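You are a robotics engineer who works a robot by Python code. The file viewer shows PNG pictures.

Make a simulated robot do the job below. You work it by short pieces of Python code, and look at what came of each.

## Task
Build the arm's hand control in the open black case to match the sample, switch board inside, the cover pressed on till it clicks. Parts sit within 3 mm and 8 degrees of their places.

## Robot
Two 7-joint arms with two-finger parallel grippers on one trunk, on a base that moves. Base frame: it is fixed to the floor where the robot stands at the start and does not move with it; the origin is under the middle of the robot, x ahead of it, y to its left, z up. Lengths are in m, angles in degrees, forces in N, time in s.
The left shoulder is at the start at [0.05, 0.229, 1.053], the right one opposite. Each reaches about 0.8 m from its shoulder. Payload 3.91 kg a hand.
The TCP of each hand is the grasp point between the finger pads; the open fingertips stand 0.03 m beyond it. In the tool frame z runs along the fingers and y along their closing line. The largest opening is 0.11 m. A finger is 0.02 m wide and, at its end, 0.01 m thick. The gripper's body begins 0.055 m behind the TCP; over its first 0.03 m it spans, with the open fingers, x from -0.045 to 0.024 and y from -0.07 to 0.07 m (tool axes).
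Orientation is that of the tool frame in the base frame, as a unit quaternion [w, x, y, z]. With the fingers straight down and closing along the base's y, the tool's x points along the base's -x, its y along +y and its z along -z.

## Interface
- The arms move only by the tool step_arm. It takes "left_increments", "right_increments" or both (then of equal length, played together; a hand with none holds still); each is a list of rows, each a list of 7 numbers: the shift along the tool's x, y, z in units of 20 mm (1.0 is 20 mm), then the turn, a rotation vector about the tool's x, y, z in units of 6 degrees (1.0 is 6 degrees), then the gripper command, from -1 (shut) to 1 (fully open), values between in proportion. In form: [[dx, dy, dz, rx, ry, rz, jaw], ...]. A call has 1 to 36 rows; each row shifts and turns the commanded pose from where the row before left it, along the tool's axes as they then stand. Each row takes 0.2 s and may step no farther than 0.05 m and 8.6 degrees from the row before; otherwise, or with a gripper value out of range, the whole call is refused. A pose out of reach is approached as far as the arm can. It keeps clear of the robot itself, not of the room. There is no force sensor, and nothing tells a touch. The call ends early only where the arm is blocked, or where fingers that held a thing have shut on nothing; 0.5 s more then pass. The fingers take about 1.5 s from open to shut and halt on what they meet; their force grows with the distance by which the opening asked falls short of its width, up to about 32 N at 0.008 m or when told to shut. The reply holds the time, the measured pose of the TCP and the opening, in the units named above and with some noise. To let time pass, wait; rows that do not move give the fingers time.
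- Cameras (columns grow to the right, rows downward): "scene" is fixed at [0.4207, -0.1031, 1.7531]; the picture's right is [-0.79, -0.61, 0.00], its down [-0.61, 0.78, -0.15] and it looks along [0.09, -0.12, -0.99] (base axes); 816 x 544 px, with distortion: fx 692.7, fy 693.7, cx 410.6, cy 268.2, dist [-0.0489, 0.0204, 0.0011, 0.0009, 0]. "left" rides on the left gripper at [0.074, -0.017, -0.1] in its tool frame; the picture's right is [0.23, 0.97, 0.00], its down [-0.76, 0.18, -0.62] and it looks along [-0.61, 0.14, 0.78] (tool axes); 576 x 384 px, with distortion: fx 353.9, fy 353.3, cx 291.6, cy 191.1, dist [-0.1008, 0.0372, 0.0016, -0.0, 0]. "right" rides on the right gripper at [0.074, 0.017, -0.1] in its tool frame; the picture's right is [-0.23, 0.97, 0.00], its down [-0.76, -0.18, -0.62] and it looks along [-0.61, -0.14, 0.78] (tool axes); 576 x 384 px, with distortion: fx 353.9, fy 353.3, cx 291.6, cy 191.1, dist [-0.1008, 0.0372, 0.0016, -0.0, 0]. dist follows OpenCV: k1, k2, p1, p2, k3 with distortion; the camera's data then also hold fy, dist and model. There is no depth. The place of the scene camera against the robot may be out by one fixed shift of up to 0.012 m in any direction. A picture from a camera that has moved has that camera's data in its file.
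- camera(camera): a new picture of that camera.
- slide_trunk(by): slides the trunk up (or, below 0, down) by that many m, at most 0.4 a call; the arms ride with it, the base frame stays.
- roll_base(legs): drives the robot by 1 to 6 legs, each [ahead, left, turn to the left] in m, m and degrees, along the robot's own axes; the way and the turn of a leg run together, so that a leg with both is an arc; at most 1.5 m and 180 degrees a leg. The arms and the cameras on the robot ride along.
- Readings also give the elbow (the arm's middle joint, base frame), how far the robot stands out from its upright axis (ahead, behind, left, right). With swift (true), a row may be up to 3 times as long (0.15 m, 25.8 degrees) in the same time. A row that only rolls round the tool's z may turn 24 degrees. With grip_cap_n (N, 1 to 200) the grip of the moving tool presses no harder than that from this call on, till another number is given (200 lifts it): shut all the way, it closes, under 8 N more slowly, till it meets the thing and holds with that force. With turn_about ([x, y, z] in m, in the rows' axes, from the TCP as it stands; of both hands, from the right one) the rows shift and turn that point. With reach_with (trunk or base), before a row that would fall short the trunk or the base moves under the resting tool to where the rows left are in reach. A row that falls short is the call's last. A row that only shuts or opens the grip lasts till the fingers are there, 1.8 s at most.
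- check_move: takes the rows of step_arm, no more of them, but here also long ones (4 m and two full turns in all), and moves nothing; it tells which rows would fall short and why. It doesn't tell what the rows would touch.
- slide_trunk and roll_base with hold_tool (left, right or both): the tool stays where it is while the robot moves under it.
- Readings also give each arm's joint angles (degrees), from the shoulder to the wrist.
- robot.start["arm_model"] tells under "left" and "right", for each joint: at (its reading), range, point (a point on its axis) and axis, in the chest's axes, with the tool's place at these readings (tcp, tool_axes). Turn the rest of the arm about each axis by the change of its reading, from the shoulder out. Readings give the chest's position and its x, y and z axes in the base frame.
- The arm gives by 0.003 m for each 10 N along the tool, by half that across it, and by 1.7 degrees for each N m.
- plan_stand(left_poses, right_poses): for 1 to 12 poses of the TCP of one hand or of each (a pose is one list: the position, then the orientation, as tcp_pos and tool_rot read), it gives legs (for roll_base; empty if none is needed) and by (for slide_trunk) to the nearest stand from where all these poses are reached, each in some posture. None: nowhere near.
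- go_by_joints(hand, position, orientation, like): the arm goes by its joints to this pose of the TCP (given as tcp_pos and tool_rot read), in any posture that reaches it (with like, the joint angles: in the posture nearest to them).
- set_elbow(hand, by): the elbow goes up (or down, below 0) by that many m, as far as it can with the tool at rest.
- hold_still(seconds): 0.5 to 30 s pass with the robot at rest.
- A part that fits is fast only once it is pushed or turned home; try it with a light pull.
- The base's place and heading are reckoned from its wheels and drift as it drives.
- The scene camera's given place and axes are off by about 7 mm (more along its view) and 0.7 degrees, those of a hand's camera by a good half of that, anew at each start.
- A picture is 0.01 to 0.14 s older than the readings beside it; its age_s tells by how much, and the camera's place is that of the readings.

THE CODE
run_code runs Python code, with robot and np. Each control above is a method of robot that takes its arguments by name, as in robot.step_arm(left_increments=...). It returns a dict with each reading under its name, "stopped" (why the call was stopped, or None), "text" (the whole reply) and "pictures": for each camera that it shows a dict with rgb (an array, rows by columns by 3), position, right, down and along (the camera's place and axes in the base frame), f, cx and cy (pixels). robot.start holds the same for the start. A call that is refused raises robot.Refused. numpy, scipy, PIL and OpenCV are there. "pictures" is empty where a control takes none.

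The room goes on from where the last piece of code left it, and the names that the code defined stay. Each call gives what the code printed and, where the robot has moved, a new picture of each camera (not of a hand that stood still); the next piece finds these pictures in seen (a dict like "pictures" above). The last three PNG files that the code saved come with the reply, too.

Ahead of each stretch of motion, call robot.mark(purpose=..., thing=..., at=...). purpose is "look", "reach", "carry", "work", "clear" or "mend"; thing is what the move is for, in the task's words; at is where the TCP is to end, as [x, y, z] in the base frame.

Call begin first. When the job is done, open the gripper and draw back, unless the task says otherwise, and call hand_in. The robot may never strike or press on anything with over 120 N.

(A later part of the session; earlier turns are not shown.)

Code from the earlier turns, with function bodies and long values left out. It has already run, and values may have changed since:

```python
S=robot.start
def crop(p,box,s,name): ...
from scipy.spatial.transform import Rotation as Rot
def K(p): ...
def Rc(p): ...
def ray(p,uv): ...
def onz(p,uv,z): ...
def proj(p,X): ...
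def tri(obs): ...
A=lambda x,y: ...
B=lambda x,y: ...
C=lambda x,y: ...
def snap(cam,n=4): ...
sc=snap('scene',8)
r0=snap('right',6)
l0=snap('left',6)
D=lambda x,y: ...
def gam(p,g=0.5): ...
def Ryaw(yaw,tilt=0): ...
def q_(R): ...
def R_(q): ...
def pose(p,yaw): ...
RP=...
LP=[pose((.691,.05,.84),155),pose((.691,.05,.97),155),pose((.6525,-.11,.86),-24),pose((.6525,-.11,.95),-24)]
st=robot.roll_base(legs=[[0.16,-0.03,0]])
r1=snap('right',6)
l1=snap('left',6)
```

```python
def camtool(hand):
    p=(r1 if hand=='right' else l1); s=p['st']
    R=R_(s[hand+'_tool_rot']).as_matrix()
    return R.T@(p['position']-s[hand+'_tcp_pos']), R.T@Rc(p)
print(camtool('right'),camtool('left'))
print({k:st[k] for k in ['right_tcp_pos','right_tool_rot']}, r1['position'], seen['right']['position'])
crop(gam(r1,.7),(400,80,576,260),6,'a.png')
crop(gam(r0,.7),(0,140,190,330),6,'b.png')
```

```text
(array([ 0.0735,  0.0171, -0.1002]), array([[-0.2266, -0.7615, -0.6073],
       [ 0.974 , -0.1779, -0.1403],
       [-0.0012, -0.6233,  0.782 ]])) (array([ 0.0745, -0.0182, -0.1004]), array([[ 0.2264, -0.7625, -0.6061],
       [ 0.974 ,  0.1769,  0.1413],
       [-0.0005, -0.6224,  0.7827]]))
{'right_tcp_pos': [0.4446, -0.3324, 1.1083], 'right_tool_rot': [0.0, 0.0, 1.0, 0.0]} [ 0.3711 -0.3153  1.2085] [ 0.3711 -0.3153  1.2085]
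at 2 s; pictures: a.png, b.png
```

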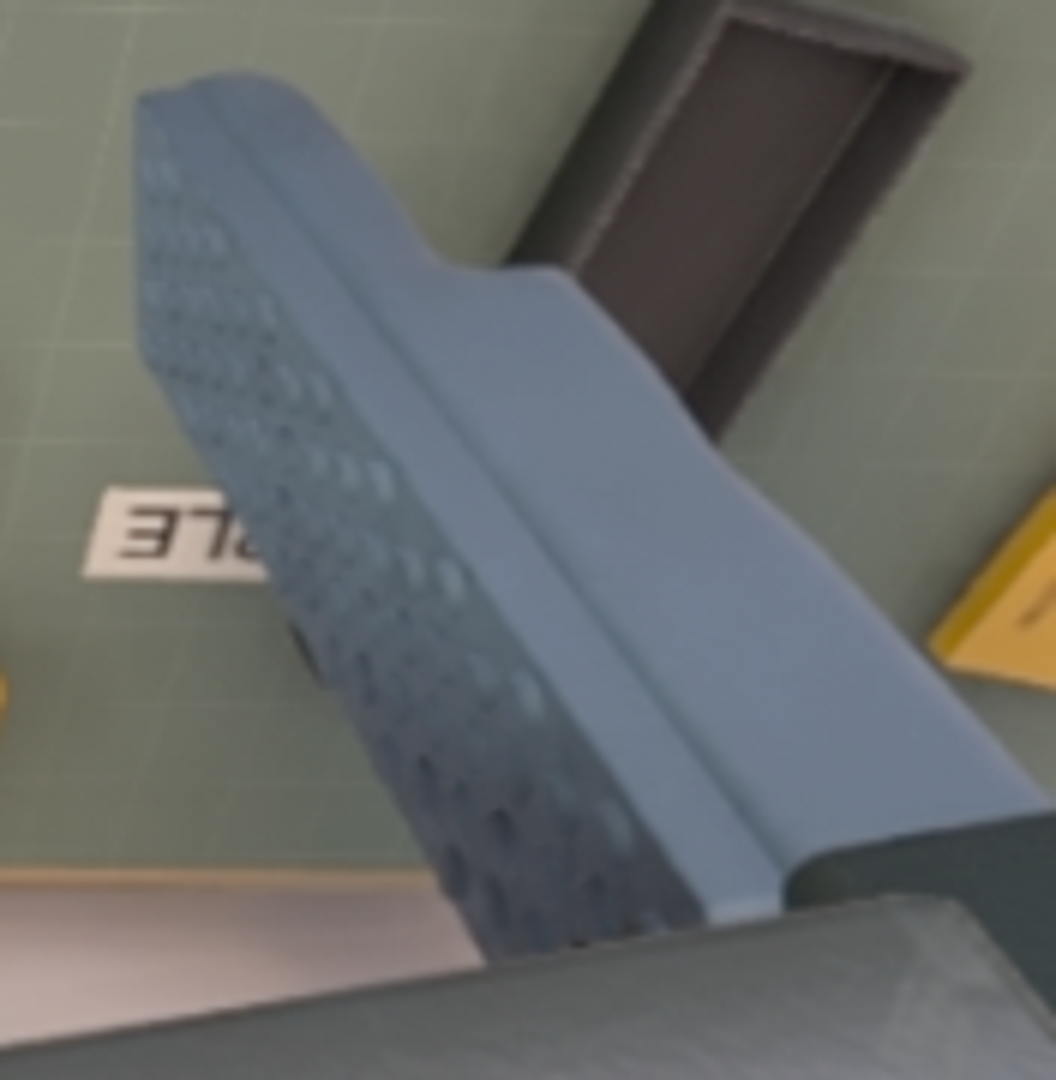

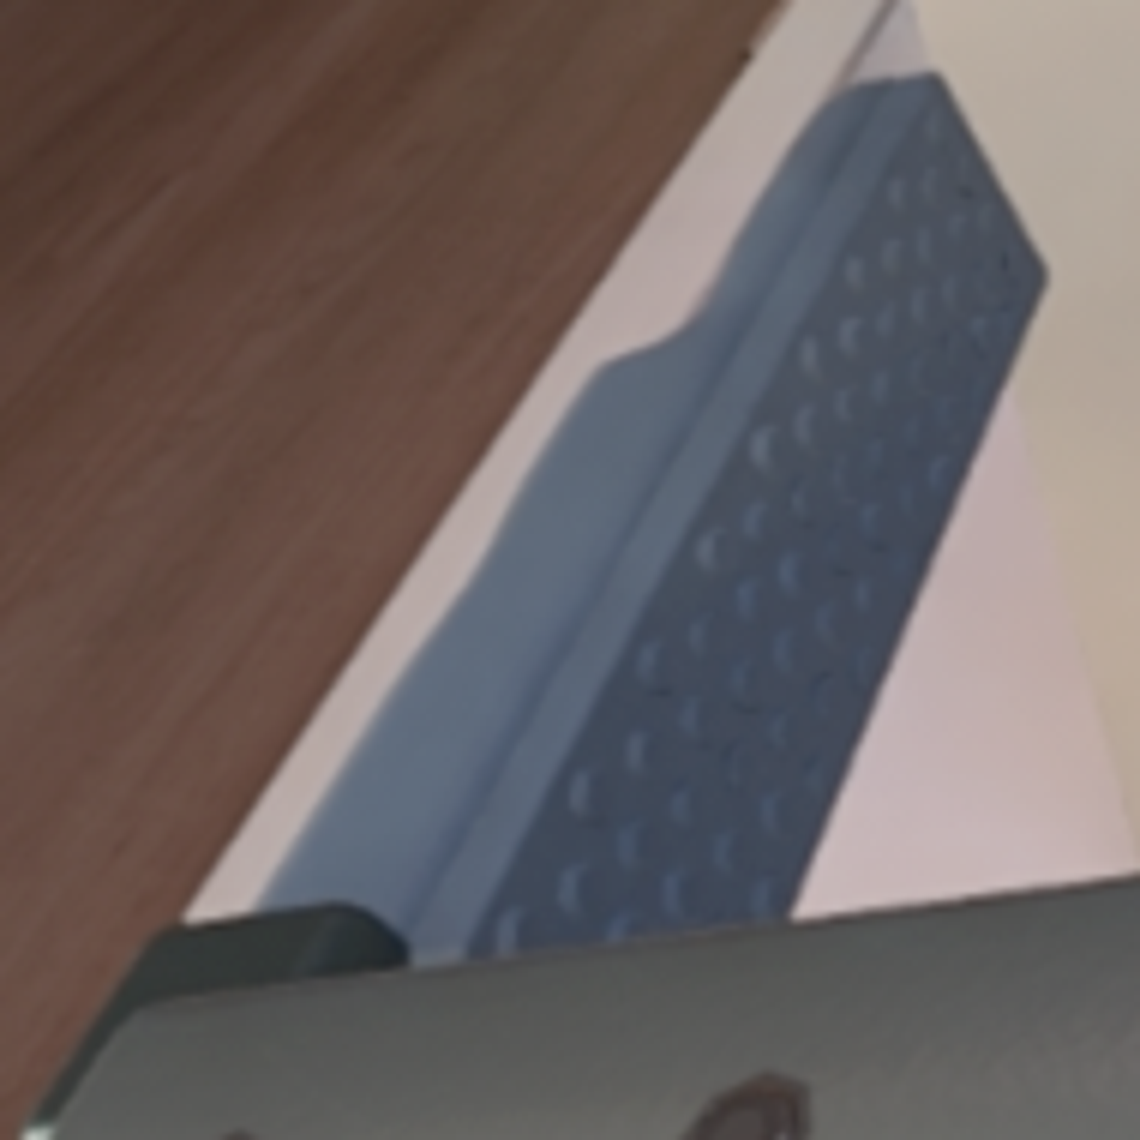

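```python
def toolcam(hand):
    s=1 if hand=='right' else -1
    a=np.array([-0.074,-0.0172*s,0.0951]);a/=np.linalg.norm(a)
    r=np.array([-0.0172*s,0.074,0]);r/=np.linalg.norm(r)
    p=dict(r1); p.update(position=np.array([0.074,0.0172*s,-0.1]),right=r,down=np.cross(a,r),along=a); return p
TC={h:toolcam(h) for h in('left','right')}
print(Rc(TC['right']))
def onplane(p,uv,ax,v):
    o,d=ray(p,uv); return o+d*(v-o[ax])/d[ax]
for u in [(136,98),(290,85),(440,262),(565,270),(720,450),(1050,805),(705,920)]:
    print(u,onplane(TC['right'],(400+u[0]/6-.5,80+u[1]/6-.5),0,.01)*1000)
for u in [(136,98),(140,355),(705,920),(487,963)]:
    print(u,onplane(TC['right'],(400+u[0]/6-.5,80+u[1]/6-.5),1,.055)*1000)
for u in [(937,70),(1051,278),(468,950),(790,915)]:
    print(u,onplane(TC['right'],(u[0]/6-.5,140+u[1]/6-.5),1,-.055)*1000)

from scipy.spatial.transform import Slerp
cmd={h:dict(p=np.array(st[h+'_tcp_pos'],float),R=Ryaw(0),w=0.11) for h in('left','right')}
jaw=lambda w: float(np.clip(w/0.055-1,-1,1))
def seg(c,p=None,R=None,w=None,via=None,v=0.04,a=8.0,n=None,ease=True):
    """list of poses from c to (p,R,w); via = Bezier control points"""
    p=c['p'] if p is None else np.array(p,float); R=c['R'] if R is None else R; w=c['w'] if w is None else w
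    P=[c['p']]+[np.array(x,float) for x in (via or [])]+[p]
    from math import comb
    t=np.linspace(0,1,400); m=len(P)-1
    X=sum(comb(m,i)*((1-t)**(m-i)*t**i)[:,None]*P[i] for i in range(m+1))
    L=np.r_[0,np.cumsum(np.linalg.norm(np.diff(X,axis=0),axis=1))]
    rv=(c['R'].inv()*R).as_rotvec(); ang=np.degrees(np.linalg.norm(rv))
    need=max(L[-1]/v,ang/a,1e-6)
    if n is None: n=int(np.ceil(need+(1 if ease and need>1.5 else 0)))
    wt=np.ones(n)
    if ease and n>2: wt[0]=wt[-1]=.5
    s=np.cumsum(wt)/wt.sum()
    out=[]
    for si in s:
        x=np.array([np.interp(si*L[-1],L,X[:,k]) for k in range(3)]) if L[-1]>1e-9 else p
        out.append(dict(p=x,R=c['R']*Rot.from_rotvec(rv*si),w=w))
    return out
def rows(c,path):
    out=[]
    for q in path:
        d=c['R'].inv().apply(q['p']-c['p'])/0.02; r=np.degrees((c['R'].inv()*q['R']).as_rotvec())/6
        out.append([float(x) for x in list(d)+list(r)]+[jaw(q['w'])]); c=q
    return out
def check(**paths):
    print(robot.check_move(**{h+'_increments':rows(cmd[h],p) for h,p in paths.items()})['text'])
def yaw_of(R): x=R.apply([-1,0,0]); return np.degrees(np.arctan2(x[1],x[0]))
def report(h):
    R=R_(st[h+'_tool_rot'])
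    print(h,'pos',np.array(st[h+'_tcp_pos']),'err mm',np.round((st[h+'_tcp_pos']-cmd[h]['p'])*1000,1),'rot err',np.round(np.degrees((cmd[h]['R'].inv()*R).as_rotvec()),2),'w',st[h+'_gripper_width'],'j',st[h+'_joint angles'])
def go(left=None,right=None,**kw):
    global st
    paths={h:p for h,p in(('left',left),('right',right)) if p}
    st=robot.step_arm(**{h+'_increments':rows(cmd[h],p) for h,p in paths.items()},**kw)
    for h,p in paths.items(): cmd[h]=dict(p[-1]); report(h)
    print('t',st['clock'],'stopped',st['stopped'],'chest',st['chest position'])
    if st['stopped']: print(st['text'])
    return st
def predcam(h,p,R):
    t=TC[h]; c=dict(t); c.update(position=np.array(p)+R.apply(t['position']),**{k:R.apply(t[k]) for k in('right','down','along')}); return c
casepts=[(.564,-.101,.83),(.587,-.051,.83),(.741,-.119,.83),(.718,-.17,.83)]
for p,y in [((.64,.11,1.04),-25),((.64,.11,1.0),-40),((.62,.12,1.0),-45)]:
    print(p,y,proj(predcam('left',p,Ryaw(y)),casepts).round())
    check(left=seg(cmd['left'],p,Ryaw(y),n=8),right=seg(cmd['right'],(.54,-.33,1.01),Ryaw(-50),n=8))
```

```text
[[-0.2264 -0.761  -0.608 ]
 [ 0.974  -0.1769 -0.1413]
 [ 0.     -0.6242  0.7813]]
(136, 98) [10.     53.5552 26.2386]
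(290, 85) [10.     62.5752 24.0087]
(440, 262) [10.     62.4524  0.5338]
(565, 270) [10.     67.8499 -2.4495]
(720, 450) [ 10.      67.3504 -19.7388]
(1050, 805) [ 10.      67.6132 -44.2491]
(705, 920) [ 10.      53.4456 -46.9443]
(136, 98) [ 7.4566 55.     31.2554]
(140, 355) [-12.5639  55.      31.0714]
(705, 920) [  7.2554  55.     -44.6691]
(487, 963) [-12.078   55.     -29.0454]
(937, 70) [ 11.7721 -55.      22.9097]
(1051, 278) [ -7.0298 -55.      23.0605]
(468, 950) [ 11.2773 -55.     -47.8492]
(790, 915) [ -7.0062 -55.     -33.1534]
(0.64, 0.11, 1.04) -25 [[ 20.  -1.]
 [ 88.  12.]
 [108. 173.]
 [ 57. 165.]]
every row is in reach
(0.64, 0.11, 1.0) -40 [[ 22.  86.]
 [ 84.  81.]
 [146. 230.]
 [ 98. 231.]]
every row is in reach
(0.62, 0.12, 1.0) -45 [[ 48. 130.]
 [104. 122.]
 [171. 252.]
 [126. 256.]]
every row is in reach
at 2 s; pictures: scene
```

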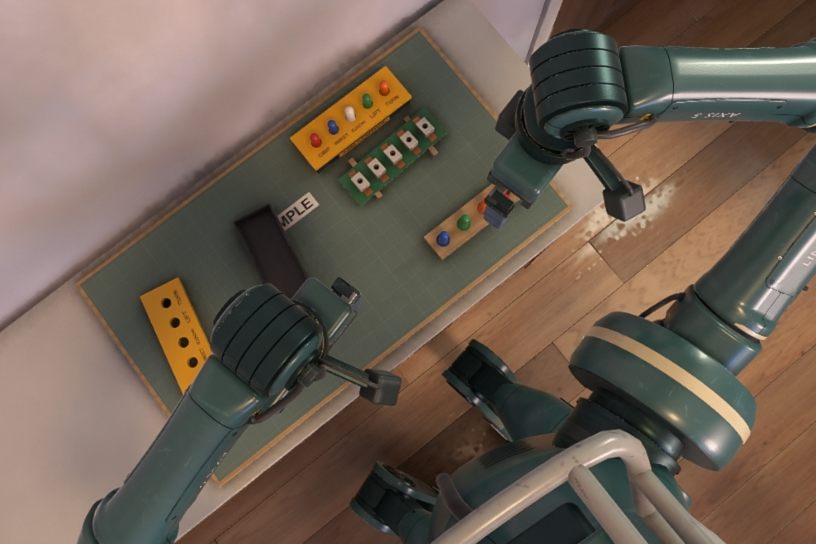

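```python
pl=(.70,.11,.99)
print(proj(predcam('left',pl,Ryaw(-40)),casepts).round())
L=seg(cmd['left'],pl,Ryaw(-40),n=8); Rr=seg(cmd['right'],(.54,-.33,1.01),Ryaw(-50),w=0.06,n=8)
check(left=L,right=Rr)
robot.mark(purpose="reach",thing="switch board (right hand), cover (left hand)",at=[.54,-.33,1.01])
go(left=L,right=Rr)
def look(h,n=5):
    p=snap(h,n); p['st']={k:v for k,v in st.items() if k!='pictures'}; p['hand']=h; p['cmd']=dict(cmd[h]); return p
r2=look('right'); l2=look('left')
crop(gam(l2,.7),(0,0,400,220),3,'a.png'); crop(r2,(0,0,576,300),2.5,'b.png')
```

```text
[[-59.  19.]
 [ 15.  15.]
 [103. 198.]
 [ 50. 200.]]
every row is in reach
left pos [0.6986 0.1103 0.9908] err mm [-1.4  0.3  0.8] rot err [-0.03  0.25 -0.23] w 0.1098 j [102.5, 25.6, -86.5, 72.9, -81.7, 101.9, -171.5]
right pos [ 0.5405 -0.3287  1.0091] err mm [ 0.5  1.3 -0.9] rot err [ 0.1  -0.05 -0.2 ] w 0.0595 j [-17.0, 131.0, 25.9, 113.3, -52.4, 78.6, -95.2]
t 4.3 stopped None chest [0.1609, -0.0296, 1.0537]
at 4 s; pictures: scene, right, left, a.png, b.png
```

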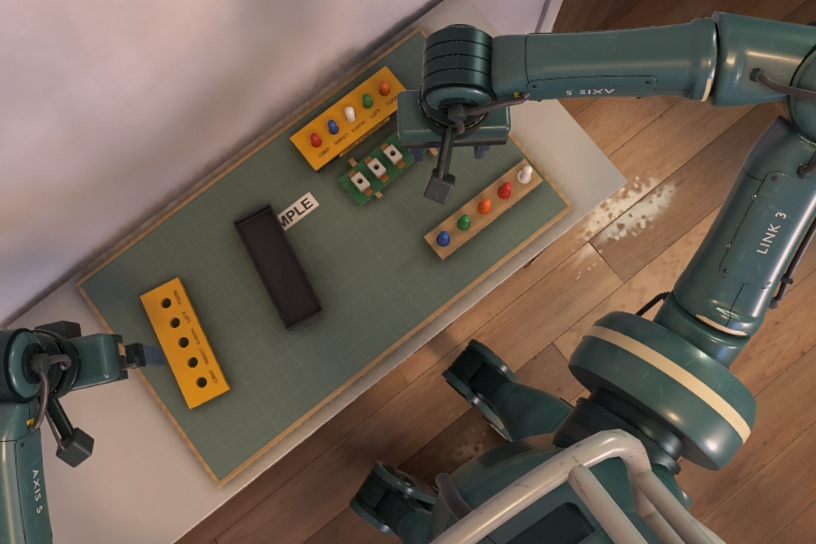

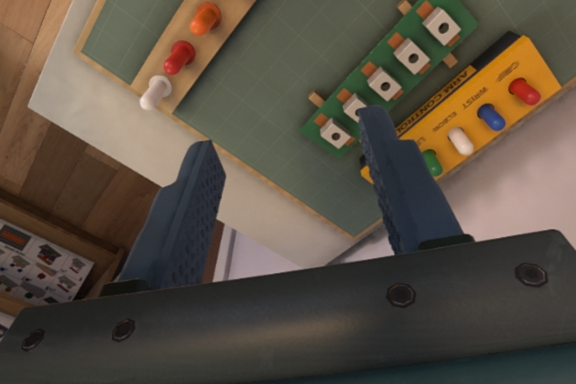

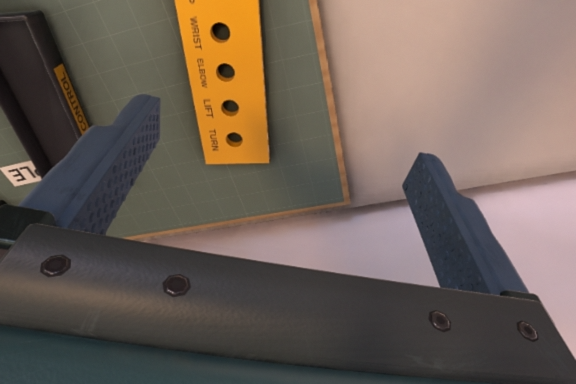

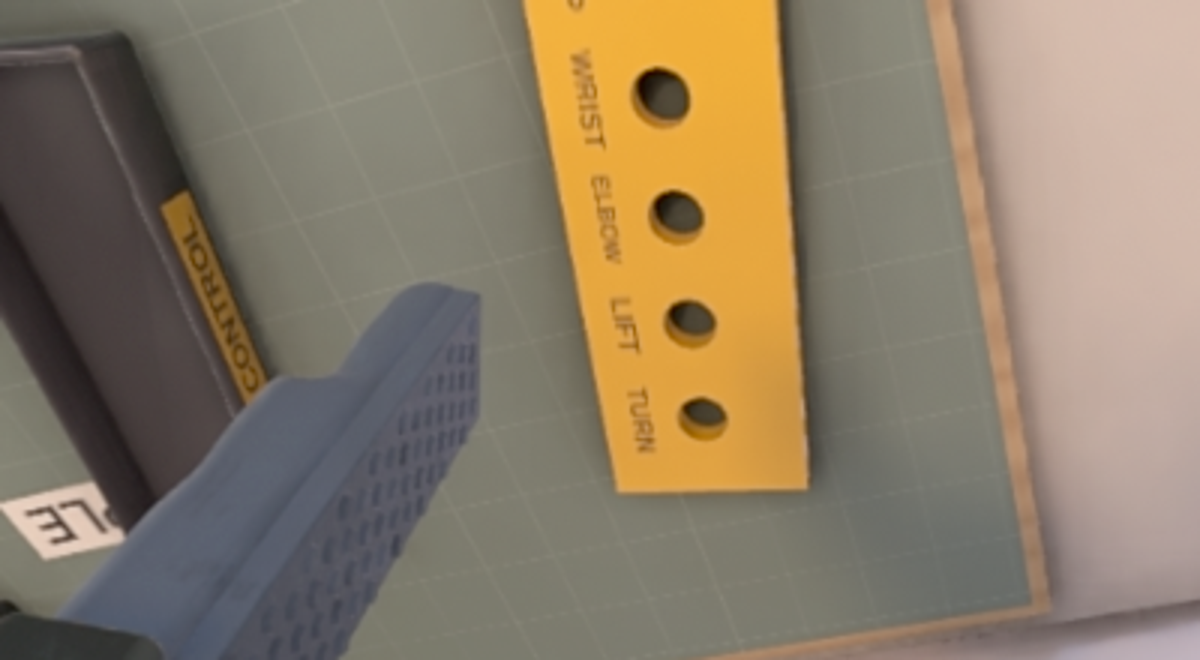

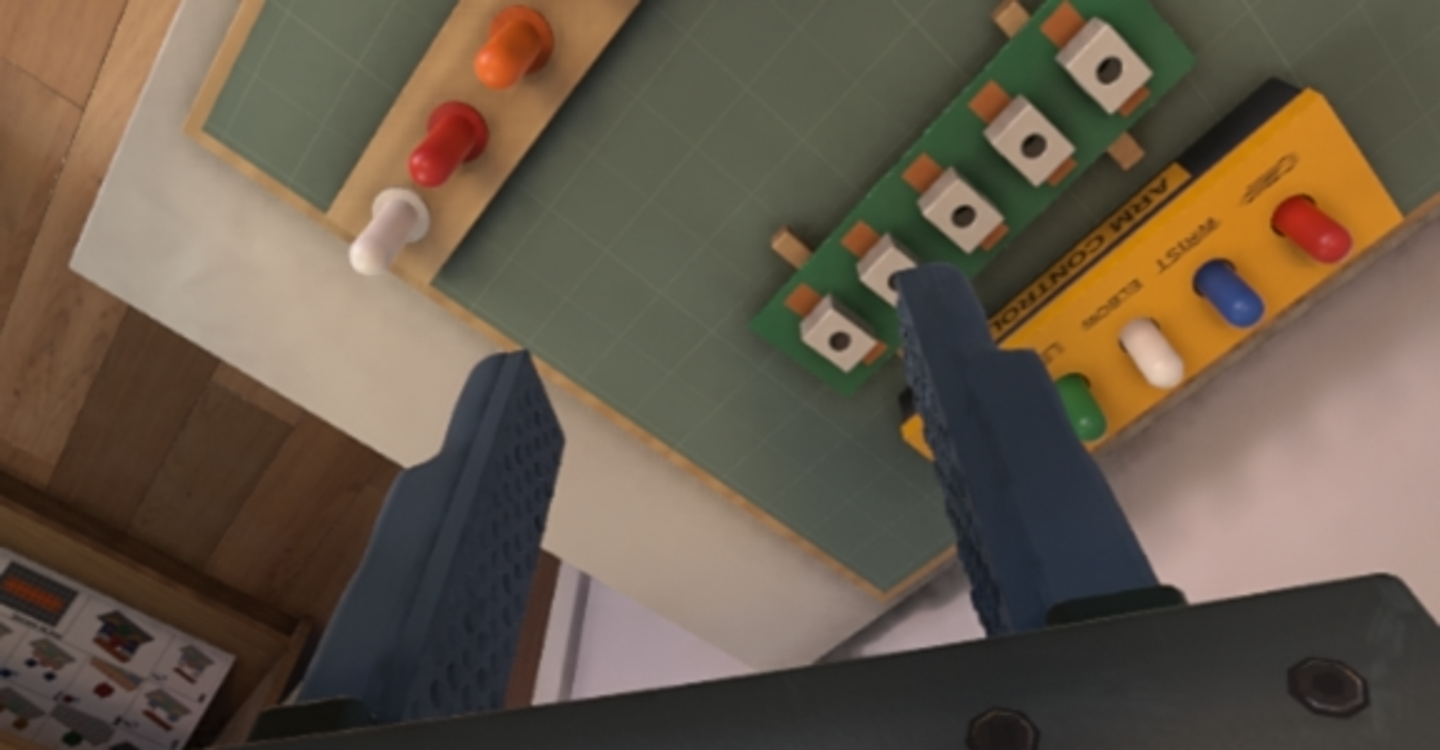

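```python
robot.mark(purpose="reach",thing="switch board",at=[.628,-.327,.92])
go(right=seg(cmd['right'],(.628,-.327,.92),Ryaw(-100),w=0.036,a=16))
r3=look('right')
crop(r3,(100,0,500,260),3.5,'a.png')
```

```text
Traceback (most recent call last):
  File "code10", line 3, in <module>
    go(right=seg(cmd['right'],(.628,-.327,.92),Ryaw(-100),w=0.036,a=16))
    ~~^^^^^^^^^^^^^^^^^^^^^^^^^^^^^^^^^^^^^^^^^^^^^^^^^^^^^^^^^^^^^^^^^^
  File "code8", line 55, in go
    st=robot.step_arm(**{h+'_increments':rows(cmd[h],p) for h,p in paths.items()},**kw)
Refused: row 2 steps farther than a row can; nothing moved
at 4 s; pictures: scene
```

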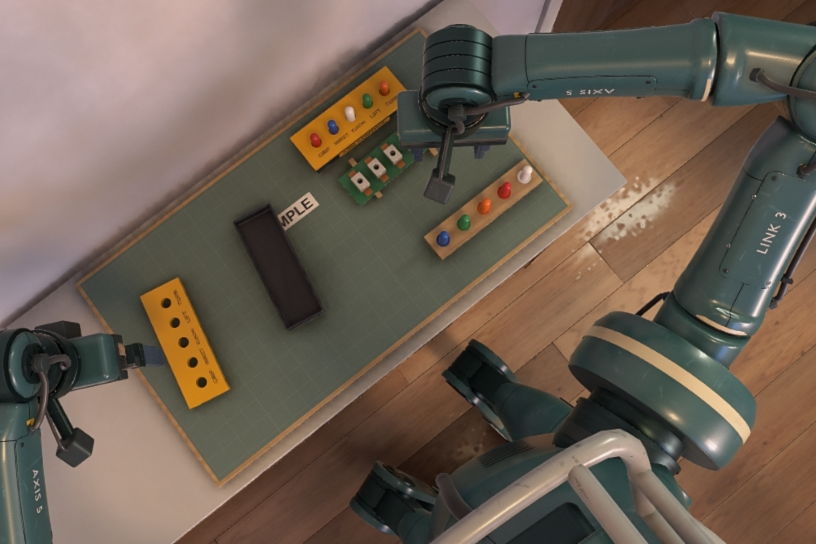

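```python
go(right=seg(cmd['right'],(.628,-.327,.915),Ryaw(-100),w=0.036))
r3=look('right')
crop(r3,(100,0,500,260),3.5,'a.png')
```

```text
right pos [ 0.6286 -0.3266  0.9163] err mm [0.6 0.4 1.3] rot err [-0.1  -0.24 -0.02] w 0.0355 j [-43.5, 136.5, 33.5, 98.8, -59.6, 68.1, -47.1]
t 6.3 stopped None chest [0.1597, -0.0305, 1.0526]
at 6 s; pictures: scene, right, a.png
```

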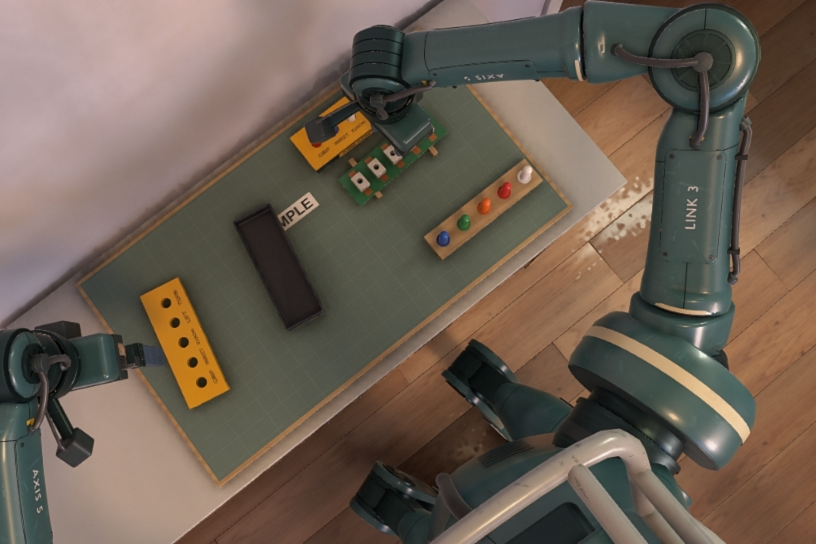

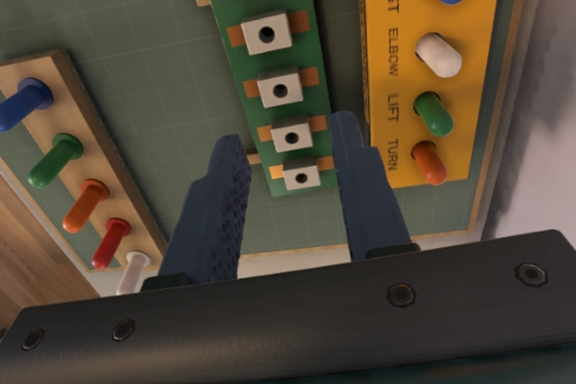

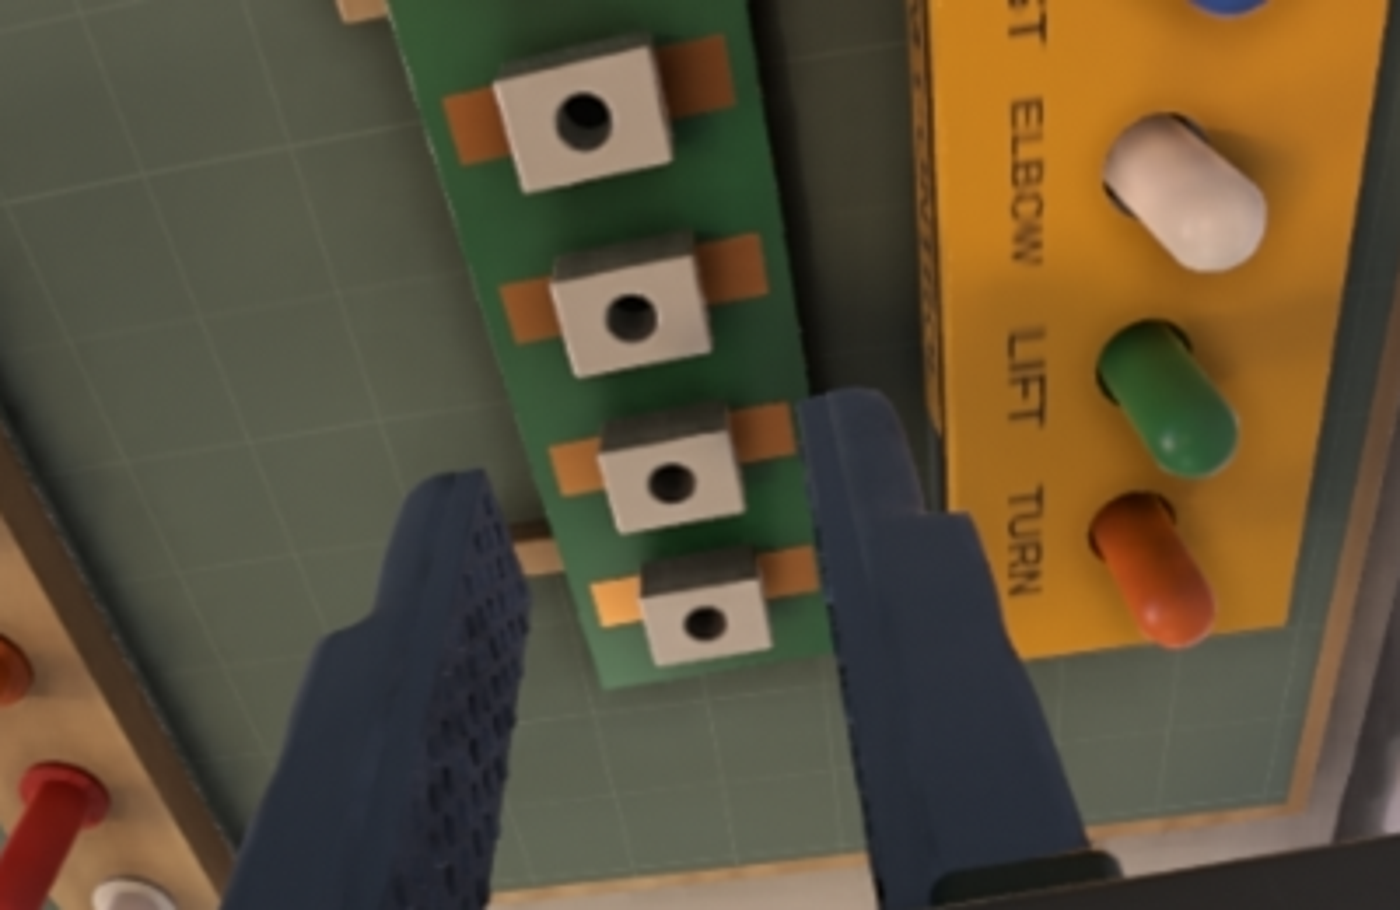

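```python
def tcp_from_cam(p,h):
    t=TC[h]; R=Rc(p)@Rc(t).T; return np.array(p['position'])-R@t['position'],Rot.from_matrix(R)
for p,h in[(r0,'right'),(r1,'right'),(r2,'right'),(r3,'right'),(l0,'left'),(l1,'left'),(l2,'left')]:
    x,R=tcp_from_cam(p,h); s=p.get('st',S)
    print(h,x,s[h+'_tcp_pos'],p.get('cmd',{}).get('p'),round(yaw_of(R),2),R.apply([0,0,1]),np.ptp(p['allpos'],axis=0))
from scipy import ndimage as ndi
def blob(p,uv,r,dark=True):
    g=p['rgb'].astype(float).mean(2); u,v=uv
    for it in range(3):
        xs=np.arange(-r,r+.01,.2); X,Y=np.meshgrid(xs,xs); m=X**2+Y**2<=r*r
        I=ndi.map_coordinates(g,[v+Y,u+X],order=1)
        ring=np.median(I[m&(X**2+Y**2>(.85*r)**2)]); core=np.percentile(I[X**2+Y**2<(.4*r)**2],80)
        b=(I<(ring*.55+core*.45))&m; lab,_=ndi.label(b); b=lab==lab[len(xs)//2,len(xs)//2]
        u+=X[b].mean(); v+=Y[b].mean()
    return (u,v)
def cv_(box,s): return lambda x,y:(box[0]+x/s-.5,box[1]+y/s-.5)
OB={}
def ob(name,view,uv,sig=0.5): OB[(name,view)]=(np.array(uv,float),sig)
V={'sc':(sc,'scene'),'r0':(r0,'right'),'r1':(r1,'right'),'r2':(r2,'right'),'r3':(r3,'right'),'l0':(l0,'left'),'l1':(l1,'left'),'l2':(l2,'left')}
fs=cv_((325,95),8); f1=cv_((255,120),7); f2=cv_((0,0),2.5); f3=cv_((100,0),3.5)
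for i,u in enumerate([(280,685),(411,575),(541,465),(671,356),(800,247)]): ob(f'h{i+1}','sc',blob(sc,fs(*u),4.5),.2)
for i,u in enumerate([(661,467),(584,469),(507,471),(430,473),(353,474)]): ob(f'h{i+1}','r0',blob(r0,C(*u),4),.25)
for i,u in enumerate([(848,283),(683,287),(517,291),(351,296),(186,300)]): ob(f'h{i+1}','r1',blob(r1,f1(*u),5),.2)
for i,u in [(1,(1109,69)),(2,(1033,146)),(3,(963,215)),(5,(840,341))]: ob(f'h{i}','r2',blob(r2,f2(*u),7.5),.2)
for i,u in [(2,(584,122)),(3,(631,318)),(4,(672,483)),(5,(705,623))]: ob(f'h{i}','r3',blob(r3,f3(*u),11 if i<4 else 9),.2)
for i,u in [(1,(86,98)),(2,(58,88)),(3,(29,78))]: ob(f'h{i}','l1',blob(l1,u,4.5),.3)
# switch top corners: a = +y,-x ; b = +y,+x ; c = -y,+x ; d = -y,-x
for n,u2,u3,us in [('s2a',(1021,96),(494,81),(420,658)),('s2b',(1076,149),(655,47),(336,557)),('s2c',(1040,187),(673,160),(406,501)),('s2d',(987,140),(523,194),(487,596)),
                   ('s3a',(953,167),(550,283),(550,546)),('s3b',(1005,219),(697,253),(465,447)),('s3c',(971,254),(712,349),(535,392)),('s3d',(921,207),(576,379),(618,486))]:
    ob(n,'r2',f2(*u2),.9); ob(n,'r3',f3(*u3),.5)
ob('bd5n','r3',f3(603,691));ob('bd5n','r2',f2(750,323));ob('bd5n','r1',f1(64,152),.8);ob('bd5n','sc',fs(980,301),.8)
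ob('bd1f','r2',f2(1198,62));ob('bd1f','r1',f1(926,352),.8);ob('bd1f','sc',fs(103,682),.8)
ob('bd5f','r2',f2(846,397),.8);ob('bd5f','r1',f1(92,378),.8);ob('bd5f','sc',fs(795,97),.8)
ob('bd1n','r1',f1(967,127),.8);ob('bd1n','sc',fs(287,888),.8)
ob('matRn','r2',f2(184,130));ob('matRn','sc',(571,208),.8);ob('matRn','r0',(213.5,114),.8)
ob('matRf','r2',f2(886,592));ob('matRf','r3',f3(1288,803));ob('matRf','r1',(223,222),.9)
ob('smp_ff','r3',f3(1286,625));ob('smp_ff','sc',cv_((280,55),8)(845,83))
ob('smp_1f','r2',f2(1404,221));ob('smp_1f','sc',cv_((280,55),8)(76,664));ob('smp_1f','r1',f1(962,745),.7)
g1=cv_((400,80),6)
ob('lab1','r1',g1(107,487));ob('lab2','r1',g1(82,577));ob('lab1','r0',C(802,451));ob('lab2','r0',C(790,492));ob('lab1','l0',D(69,253));ob('lab2','l0',D(57,295))
k7=cv_((220,190),7);ob('lab1','sc',k7(697,103));ob('lab2','sc',k7(627,12)); f5=cv_((160,50),5); fl2=cv_((0,0),3)
ob('lab2','l2',fl2(44,560))
for i,u in enumerate([(326,809),(290,729),(254,650),(219,570),(184,492)]): ob(f'c{i+1}','sc',B(*u),.5)
for i,u in enumerate([(1104,521),(1017,598),(934,671),(857,740),(783,805)]): ob(f'c{i+1}','l1',f5(*u),.3)
for i,u in enumerate([(661,97),(677,217),(691,323),(703,419)]): ob(f'c{i+2}','l2',fl2(*u),.3)
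for i,u in enumerate([(848,352),(797,394),(746,434)]): ob(f'c{i+1}','l0',D(*u),.4)
ob('cvA','l1',f5(644,808));ob('cvA','l2',fl2(617,493));ob('cvA','sc',B(232,390))
ob('cvB','l1',f5(802,903));ob('cvB','l2',fl2(809,490));ob('cvB','sc',B(78,466))
ob('cvC','l1',f5(1261,517));ob('cvC','l0',D(952,346));ob('cvC','sc',B(281,918))
ob('cvD','l1',f5(1097,380));ob('cvD','l0',D(839,275));ob('cvD','sc',B(441,837))
f8=cv_((470,60),8)
ob('csA','r1',f8(408,160),.7);ob('csA','l1',f5(436,82),.7);ob('csA','sc',k7(732,838),.9)
ob('csB','r1',f8(737,252),.7);ob('csB','l1',f5(648,244),.7);ob('csB','sc',k7(474,972),.9);ob('csB','l2',fl2(84,46),.9)
ob('csC','l1',f5(264,720),.7);ob('csC','sc',k7(92,224),.7)
ob('csD','l1',f5(70,612),.7);ob('csD','sc',k7(347,92),.7)
# finger pad corners in the tool frame: (hand, sx, sy, width, uv)
FO=[('right',1,1,.11,g1(136,98)),('right',-1,1,.11,g1(140,357)),('right',1,-1,.11,(937/6-.5,140+70/6-.5)),('right',-1,-1,.11,(1051/6-.5,140+278/6-.5)),
    ('right',1,1,.0595,f2(893,272)),('right',1,-1,.0595,f2(527,349)),('right',-1,-1,.0595,f2(566,438)),
    ('right',1,1,.0355,f3(796,401)),('right',1,-1,.0355,f3(484,468)),('right',-1,-1,.0355,f3(531,597)),
    ('left',1,-1,.11,fl2(481,294)),('left',-1,-1,.11,fl2(479,421))]
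from scipy.optimize import least_squares
def BA(verbose=True):
    global CAL,PT,VP,FP
    names=sorted({n for n,v in OB if sum(1 for m,_ in OB if m==n)>1}); vs=[v for v in V if v!='sc']
    X0=np.array([tri([(V[v][0],OB[(m,v)][0]) for m,v in OB if m==n])[0] for n in names])
    idx={n:i for i,n in enumerate(names)}
    byv={v:[(idx[n],*OB[(n,w)]) for n,w in OB if w==v and n in idx] for v in V}
    def unpack(x):
        cal={'right':x[0:6],'left':x[6:12],'scene':x[12:18]}; b=x[18:21]; fp=x[21:24]
        vp={v:x[24+6*i:30+6*i] for i,v in enumerate(vs)}
        return cal,b,fp,vp,x[24+6*len(vs):].reshape(-1,3)
    def res(x):
        cal,b,fp,vp,X=unpack(x); r=[]
        for v,(p,h) in V.items():
            if not byv[v]: continue
            c=fix(p,cal[h],vp.get(v),b if v in('r0','l0') else None)
            I=[o[0] for o in byv[v]]; r.append(((proj(c,X[I])-[o[1] for o in byv[v]])/np.array([o[2] for o in byv[v]])[:,None]).ravel())
        for h,sx,sy,w,uv in FO: r.append((proj(fix(TC[h],cal[h]),[sx*(.01+fp[0]),sy*(w/2+fp[1]),.028+fp[2]])[0]-uv)/.6)
        for h in cal: k=1.7 if h=='scene' else 1; r+= [cal[h][:3]/(.003*k),cal[h][3:]/(.006*k)]
        r+=[b/[.004,.004,.005],fp/[.001,.001,.003]]
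        for v in vs: r+=[vp[v][:3]/.0003,vp[v][3:]/.001]
        return np.concatenate(r)
    s=least_squares(res,np.r_[np.zeros(24+6*len(vs)),X0.ravel()],x_scale=.001,loss='soft_l1',f_scale=1.5)
    CAL,b,FP,VP,X=unpack(s.x); PT=dict(zip(names,X))
    sd=np.sqrt(np.diag(np.linalg.inv(s.jac.T@s.jac)))
    print('rms',np.sqrt(np.mean(s.fun**2)),'max',abs(s.fun).max())
    for i,h in enumerate(CAL): print(h,CAL[h]*1000,'+-',(sd[6*i:6*i+6]*1000).round(1))
    print('base',b,'finger',FP*1000,sd[21:24]*1000)
    if verbose:
        for v in vs: print(v,(VP[v]*1000).round(1))
        for n,s_ in zip(names,sd[24+6*len(vs):].reshape(-1,3)): print(n,PT[n],(s_*1000).round(1))
def fix(p,cal,vp=None,b=None):
    R=Rc(p); o=np.array(p['position'])+R@cal[:3]; R=R@Rot.from_rotvec(cal[3:]).as_matrix()
    if vp is not None: o=o+vp[:3]; R=Rot.from_rotvec(vp[3:]).as_matrix()@R
    if b is not None: Z=Rot.from_rotvec([0,0,b[2]]).as_matrix(); o=Z@o+[b[0],b[1],0]; R=Z@R
    c=dict(p); c.update(position=o,right=R[:,0],down=R[:,1],along=R[:,2]); return c
BA()
```

```text
right [ 0.2867 -0.3026  1.107 ] [0.2858, -0.3022, 1.108] None -0.05 [-0.0013 -0.0002 -1.    ] [0. 0. 0.]
right [ 0.445  -0.3324  1.1084] [0.4446, -0.3324, 1.1083] None -0.01 [-0.0008  0.0014 -1.    ] [0. 0. 0.]
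right [ 0.5411 -0.3293  1.0108] [0.5405, -0.3287, 1.0091] [ 0.54 -0.33  1.01] -49.86 [-0.0024 -0.0001 -1.    ] [0. 0. 0.]
right [ 0.6292 -0.3271  0.9159] [0.6286, -0.3266, 0.9163] [ 0.628 -0.327  0.915] -100.07 [-0.0006 -0.004  -1.    ] [0. 0. 0.]
left [ 0.3526 -0.0302  1.09  ] [0.3519, -0.0288, 1.0886] None 0.1 [ 0.0007 -0.0016 -1.    ] [0. 0. 0.]
left [ 0.51   -0.0594  1.0895] [0.5108, -0.0584, 1.0892] None 0.11 [-0.0003 -0.     -1.    ] [0. 0. 0.]
left [0.6987 0.1106 0.9904] [0.6986, 0.1103, 0.9908] [0.7  0.11 0.99] -39.72 [-0.0012  0.0037 -1.    ] [0. 0. 0.]
rms 0.5130079925844926 max 3.2610302880996755
right [ 2.4706 -1.9179  0.8561 -3.0561 -3.6073 -2.8771] +- [0.3 1.2 1.5 2.  2.  1.6]
left [ 0.1364 -1.1923 -1.9306  2.9753 -1.3172 -2.6489] +- [0.4 1.2 1.7 2.6 2.2 2.2]
scene [  0.3001   2.0122 -11.3331  -3.6826  -1.1083   3.9424] +- [3.9 4.3 2.6 4.4 4.1 1.7]
base [-0.0009 -0.0003  0.0012] finger [-0.2712  0.7141  0.9321] [0.1088 0.1848 1.8897]
r0 [ 0.1 -0.   0.1  0.  -0.8 -0.1]
r1 [-0.1  0.1 -0.2  0.1  0.9  0.3]
r2 [-0.2 -0.1 -0.  -0.5  0.4 -0.1]
r3 [ 0.2  0.1  0.   0.2 -0.4  0.1]
l0 [-0.1  0.  -0.   0.3  0.5 -0. ]
l1 [ 0.1  0.1  0.1  0.  -0.5  0.3]
l2 [ 0.  -0.1  0.  -0.5  0.1 -0.2]
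bd1f [ 0.6664 -0.2504  0.8182] [1.6 0.6 3.6]
bd1n [ 0.6166 -0.2403  0.8191] [1.5 0.9 3.7]
bd5f [ 0.6328 -0.4084  0.8227] [1.6 1.5 3.8]
bd5n [ 0.585  -0.3991  0.821 ] [0.5 0.7 2.2]
c1 [0.6367 0.0824 0.8213] [1.1 1.1 2.7]
c2 [0.6634 0.0694 0.8216] [0.6 0.8 2.2]
c3 [0.6908 0.0565 0.8212] [0.6 0.8 2.2]
c4 [0.7179 0.0436 0.8212] [0.6 0.9 2.3]
c5 [0.7452 0.0305 0.8214] [0.7 0.9 2.3]
csA [ 0.5633 -0.095   0.831 ] [0.9 0.8 2.8]
csB [ 0.5879 -0.0437  0.8299] [0.6 0.8 2.1]
csC [ 0.7412 -0.113   0.8296] [2.  0.9 3.8]
csD [ 0.7183 -0.1648  0.8285] [1.8 1.  3.7]
cvA [ 0.7549 -0.0068  0.8219] [0.8 0.9 2.4]
cvB [0.7806 0.0463 0.8217] [1.  0.9 2.5]
cvC [0.6259 0.1199 0.8208] [1.1 1.2 2.8]
cvD [0.6    0.0663 0.8215] [1.1 1.1 2.8]
h1 [ 0.637  -0.2659  0.8318] [0.4 0.4 2.1]
h2 [ 0.6312 -0.2953  0.8317] [0.4 0.4 2. ]
h3 [ 0.6253 -0.325   0.8319] [0.4 0.4 2. ]
h4 [ 0.6194 -0.3545  0.8322] [0.4 0.5 2. ]
h5 [ 0.6135 -0.384   0.8324] [0.4 0.5 2. ]
lab1 [ 0.6662 -0.2075  0.8096] [0.9 0.6 2.4]
lab2 [ 0.6903 -0.2135  0.8096] [0.7 0.6 2.2]
matRf [ 0.7153 -0.5032  0.8093] [0.8 1.4 2.4]
matRn [ 0.3801 -0.422   0.812 ] [0.8 0.9 2.4]
s2a [ 0.6208 -0.2862  0.8255] [0.5 0.5 2.4]
s2b [ 0.6444 -0.2902  0.8307] [0.4 0.5 2.5]
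s2c [ 0.6408 -0.3049  0.833 ] [0.4 0.6 2.4]
s2d [ 0.6181 -0.3016  0.8294] [0.5 0.5 2.4]
s3a [ 0.6152 -0.316   0.8279] [0.5 0.6 2.5]
s3b [ 0.6385 -0.3196  0.831 ] [0.4 0.7 2.4]
s3c [ 0.6349 -0.3343  0.8327] [0.5 0.7 2.4]
s3d [ 0.6126 -0.3312  0.8307] [0.5 0.7 2.4]
smp_1f [ 0.7519 -0.2536  0.8396] [1.3 0.6 2.6]
smp_ff [ 0.7115 -0.4198  0.8393] [0.7 1.4 2.5]
at 6 s; pictures: none, as the robot has not moved
```

```python
def rebase(h,p):
    x,R=tcp_from_cam(p,h); print(h,'measured',x,'yaw',round(yaw_of(R),2),'z axis',R.apply([0,0,1]),'diff mm',((x-cmd[h]['p'])*1000).round(1)); cmd[h]['p']=x; cmd[h]['R']=R
def meas(p):
    x,R=tcp_from_cam(p,p['hand']); print('measured',x,'yaw',round(yaw_of(R),2),'z axis',R.apply([0,0,1]),'diff mm',((x-p['cmd']['p'])*1000).round(1)); return x,R
rebase('right',r3)
robot.mark(purpose="reach",thing="switch board",at=[.6253,-.325,.8525])
go(right=seg(cmd['right'],(.6253,-.325,.8525),Ryaw(-101.25),via=[(.6253,-.325,.89)],v=.02))
r4=look('right'); meas(r4)
crop(r4,(100,0,500,280),3.5,'a.png')
```

```text
right measured [ 0.6292 -0.3271  0.9159] yaw -100.07 z axis [-0.0006 -0.004  -1.    ] diff mm [ 1.2 -0.1  0.9]
right pos [ 0.6244 -0.3251  0.853 ] err mm [-0.9 -0.1  0.5] rot err [ 0.05  0.48 -0.38] w 0.0355 j [-50.1, 136.9, 30.8, 100.8, -63.5, 58.7, -43.8]
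t 7.7 stopped None chest [0.1598, -0.0306, 1.0527]
measured [ 0.6246 -0.3242  0.853 ] yaw -100.8 z axis [ 0.003   0.0088 -1.    ] diff mm [-0.7  0.8  0.5]
at 8 s; pictures: scene, right, a.png
```

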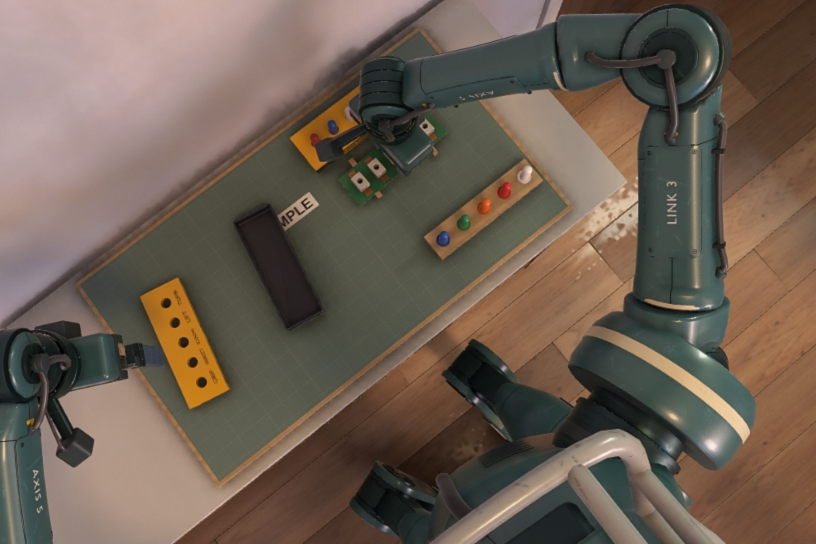

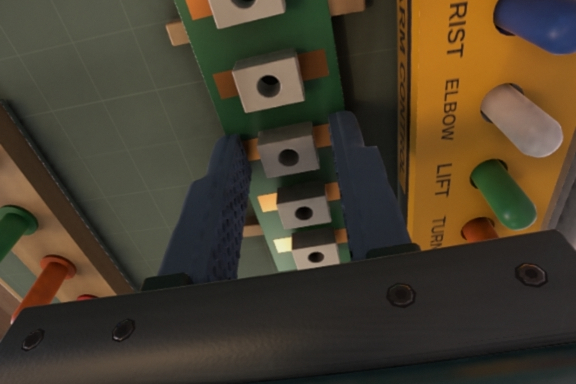

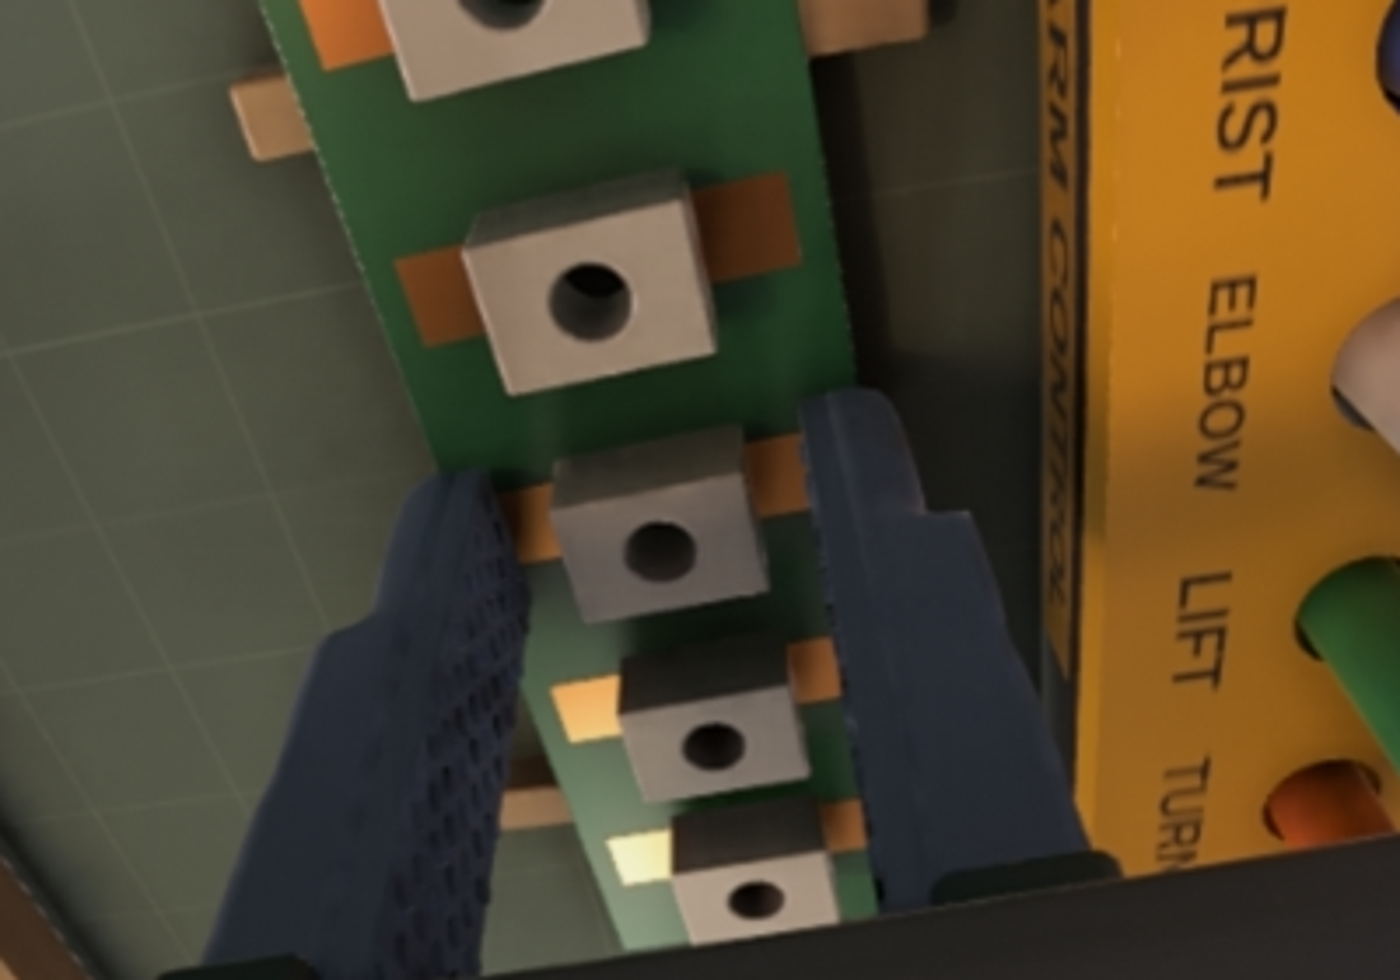

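```python
V['r4']=(r4,'right')
for i,u in [(2,(591,301)),(3,(660,551)),(4,(714,746)),(5,(757,900))]: ob(f'h{i}','r4',f3(*u),.25)
for n,u in [('s2a',(464,252)),('s2b',(691,193)),('s2c',(718,351)),('s2d',(509,396)),('s3a',(553,510)),('s3b',(748,472)),('s3c',(769,592)),('s3d',(586,624))]: ob(n,'r4',f3(*u),.5)
for n in ['s2a','s2b','s2c','s2d','s3a','s3b','s3c','s3d']: OB.pop((n,'r2'))
BA()
c=fix(r4,CAL['right'],VP['r4'])
x,R=tcp_from_cam(r4,'right')
print('h3 in tool',R.inv().apply(PT['h3']-x))
zt=PT['h2'][2]
print('hole dia',np.linalg.norm(onz(c,f3(549,306),zt)-onz(c,f3(633,296),zt)))
c3=fix(r3,CAL['right'],VP['r3'])
for a,b in [((395,261),(443,98)),((424,346),(461,167)),((785,172),(724,35)),((801,262),(735,105))]: print('copper',tri([(c,f3(*a)),(c3,f3(*b))]))
```

```text
rms 0.4826471237419122 max 2.582831674338877
right [ 2.3986 -1.8639  1.0101 -3.486  -3.0628 -3.06  ] +- [0.3 1.2 1.5 1.8 1.9 1.6]
left [ 0.345  -1.0618 -1.8945  3.3175 -2.3685 -3.8766] +- [0.4 1.2 1.7 2.6 2.1 2.2]
scene [  0.843    1.5362 -10.484   -3.9137  -1.7005   3.5371] +- [3.9 4.3 2.6 4.4 4.1 1.7]
base [-0.0006 -0.0007  0.0018] finger [-0.2926  0.6216  0.6782] [0.1083 0.1821 1.8728]
r0 [ 0.1 -0.   0.1 -0.  -0.9 -0.1]
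r1 [-0.   0.1 -0.1  0.1  0.6  0.5]
r2 [-0.1 -0.   0.1 -0.3  0.2  0.1]
r3 [-0.   0.2  0.2  0.1  0.1  0.5]
l0 [-0.1  0.  -0.1  0.2  0.6 -0. ]
l1 [ 0.1  0.1  0.1  0.1 -0.5  0.3]
l2 [-0.  -0.2  0.  -0.6  0.2 -0.3]
r4 [ 0.1 -0.2 -0.4  0.3 -0.3 -0.7]
bd1f [ 0.6662 -0.2504  0.8192] [1.6 0.5 3.6]
bd1n [ 0.6165 -0.2403  0.8201] [1.5 0.9 3.6]
bd5f [ 0.6328 -0.408   0.8236] [1.6 1.5 3.7]
bd5n [ 0.585  -0.3987  0.822 ] [0.5 0.7 2.1]
c1 [0.6366 0.0821 0.8214] [1.1 1.1 2.7]
c2 [0.6633 0.0691 0.8217] [0.6 0.8 2.2]
c3 [0.6908 0.0562 0.8213] [0.6 0.8 2.2]
c4 [0.7179 0.0433 0.8213] [0.6 0.8 2.2]
c5 [0.7451 0.0302 0.8215] [0.7 0.8 2.3]
csA [ 0.5633 -0.0952  0.8318] [0.9 0.8 2.7]
csB [ 0.5879 -0.044   0.8304] [0.6 0.8 2.1]
csC [ 0.741  -0.1132  0.8301] [2.  0.9 3.8]
csD [ 0.718  -0.1649  0.8292] [1.8 1.  3.7]
cvA [ 0.7548 -0.0071  0.8221] [0.8 0.9 2.4]
cvB [0.7805 0.046  0.8218] [1.  0.9 2.5]
cvC [0.6259 0.1196 0.8208] [1.1 1.2 2.8]
cvD [0.6    0.0659 0.8217] [1.1 1.1 2.8]
h1 [ 0.6368 -0.2658  0.8328] [0.4 0.4 2.1]
h2 [ 0.631  -0.2952  0.8328] [0.3 0.4 2. ]
h3 [ 0.6251 -0.3248  0.833 ] [0.3 0.4 2. ]
h4 [ 0.6194 -0.3542  0.8333] [0.3 0.4 2. ]
h5 [ 0.6135 -0.3837  0.8334] [0.3 0.4 2. ]
lab1 [ 0.6661 -0.2075  0.8106] [0.9 0.6 2.4]
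lab2 [ 0.6902 -0.2134  0.8105] [0.6 0.6 2.2]
matRf [ 0.7149 -0.5023  0.8105] [0.7 1.4 2.4]
matRn [ 0.3808 -0.4219  0.8126] [0.8 0.9 2.4]
s2a [ 0.6225 -0.2849  0.835 ] [0.8 0.7 3.2]
s2b [ 0.6434 -0.2915  0.8248] [0.5 0.9 3.8]
s2c [ 0.6404 -0.3051  0.8329] [0.4 0.9 2.9]
s2d [ 0.6184 -0.3011  0.8323] [0.7 0.8 2.9]
s3a [ 0.6166 -0.3146  0.8338] [0.7 0.9 2.7]
s3b [ 0.6383 -0.3187  0.8342] [0.4 1.  2.7]
s3c [ 0.635  -0.3332  0.8357] [0.4 1.  2.5]
s3d [ 0.6128 -0.3308  0.8327] [0.6 1.  2.6]
smp_1f [ 0.7516 -0.2535  0.8404] [1.3 0.6 2.6]
smp_ff [ 0.7112 -0.4194  0.8399] [0.6 1.4 2.5]
h3 in tool [-0.0007  0.0006  0.02  ]
hole dia 0.008464120904950037
copper (array([ 0.6118, -0.2858,  0.8232]), [0.1, 0.1])
copper (array([ 0.6084, -0.2965,  0.8197]), [0.1, 0.1])
copper (array([ 0.6527, -0.2949,  0.8194]), [0.1, 0.1])
copper (array([ 0.6507, -0.3049,  0.8188]), [0.0, 0.0])
at 8 s; pictures: none, as the robot has not moved
```

```python
cs=[PT[k] for k in('csA','csB','csC','csD')]
wp=(.582,-.152,.925)
print(proj(predcam('right',wp,Ryaw(-26)),cs).round())
robot.mark(purpose="reach",thing="switch board",at=[.6253,-.325,.8525])
go(right=seg(cmd['right'],w=0,n=1),grip_cap_n=22)
r5=look('right'); meas(r5)
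crop(r5,(100,0,500,280),3.5,'a.png')
```

```text
[[358. -14.]
 [474. -41.]
 [464. 211.]
 [390. 225.]]
right pos [ 0.6242 -0.3251  0.8531] err mm [-1.1 -0.1  0.6] rot err [ 0.12  0.4  -0.38] w 0.0216 j [-50.1, 136.9, 30.8, 100.9, -63.5, 58.7, -43.8]
t 8.4 stopped None chest [0.1598, -0.0305, 1.0526]
measured [ 0.6245 -0.3241  0.8531] yaw -100.79 z axis [ 0.0023  0.0083 -1.    ] diff mm [-0.8  0.9  0.6]
at 8 s; pictures: scene, right, a.png
```

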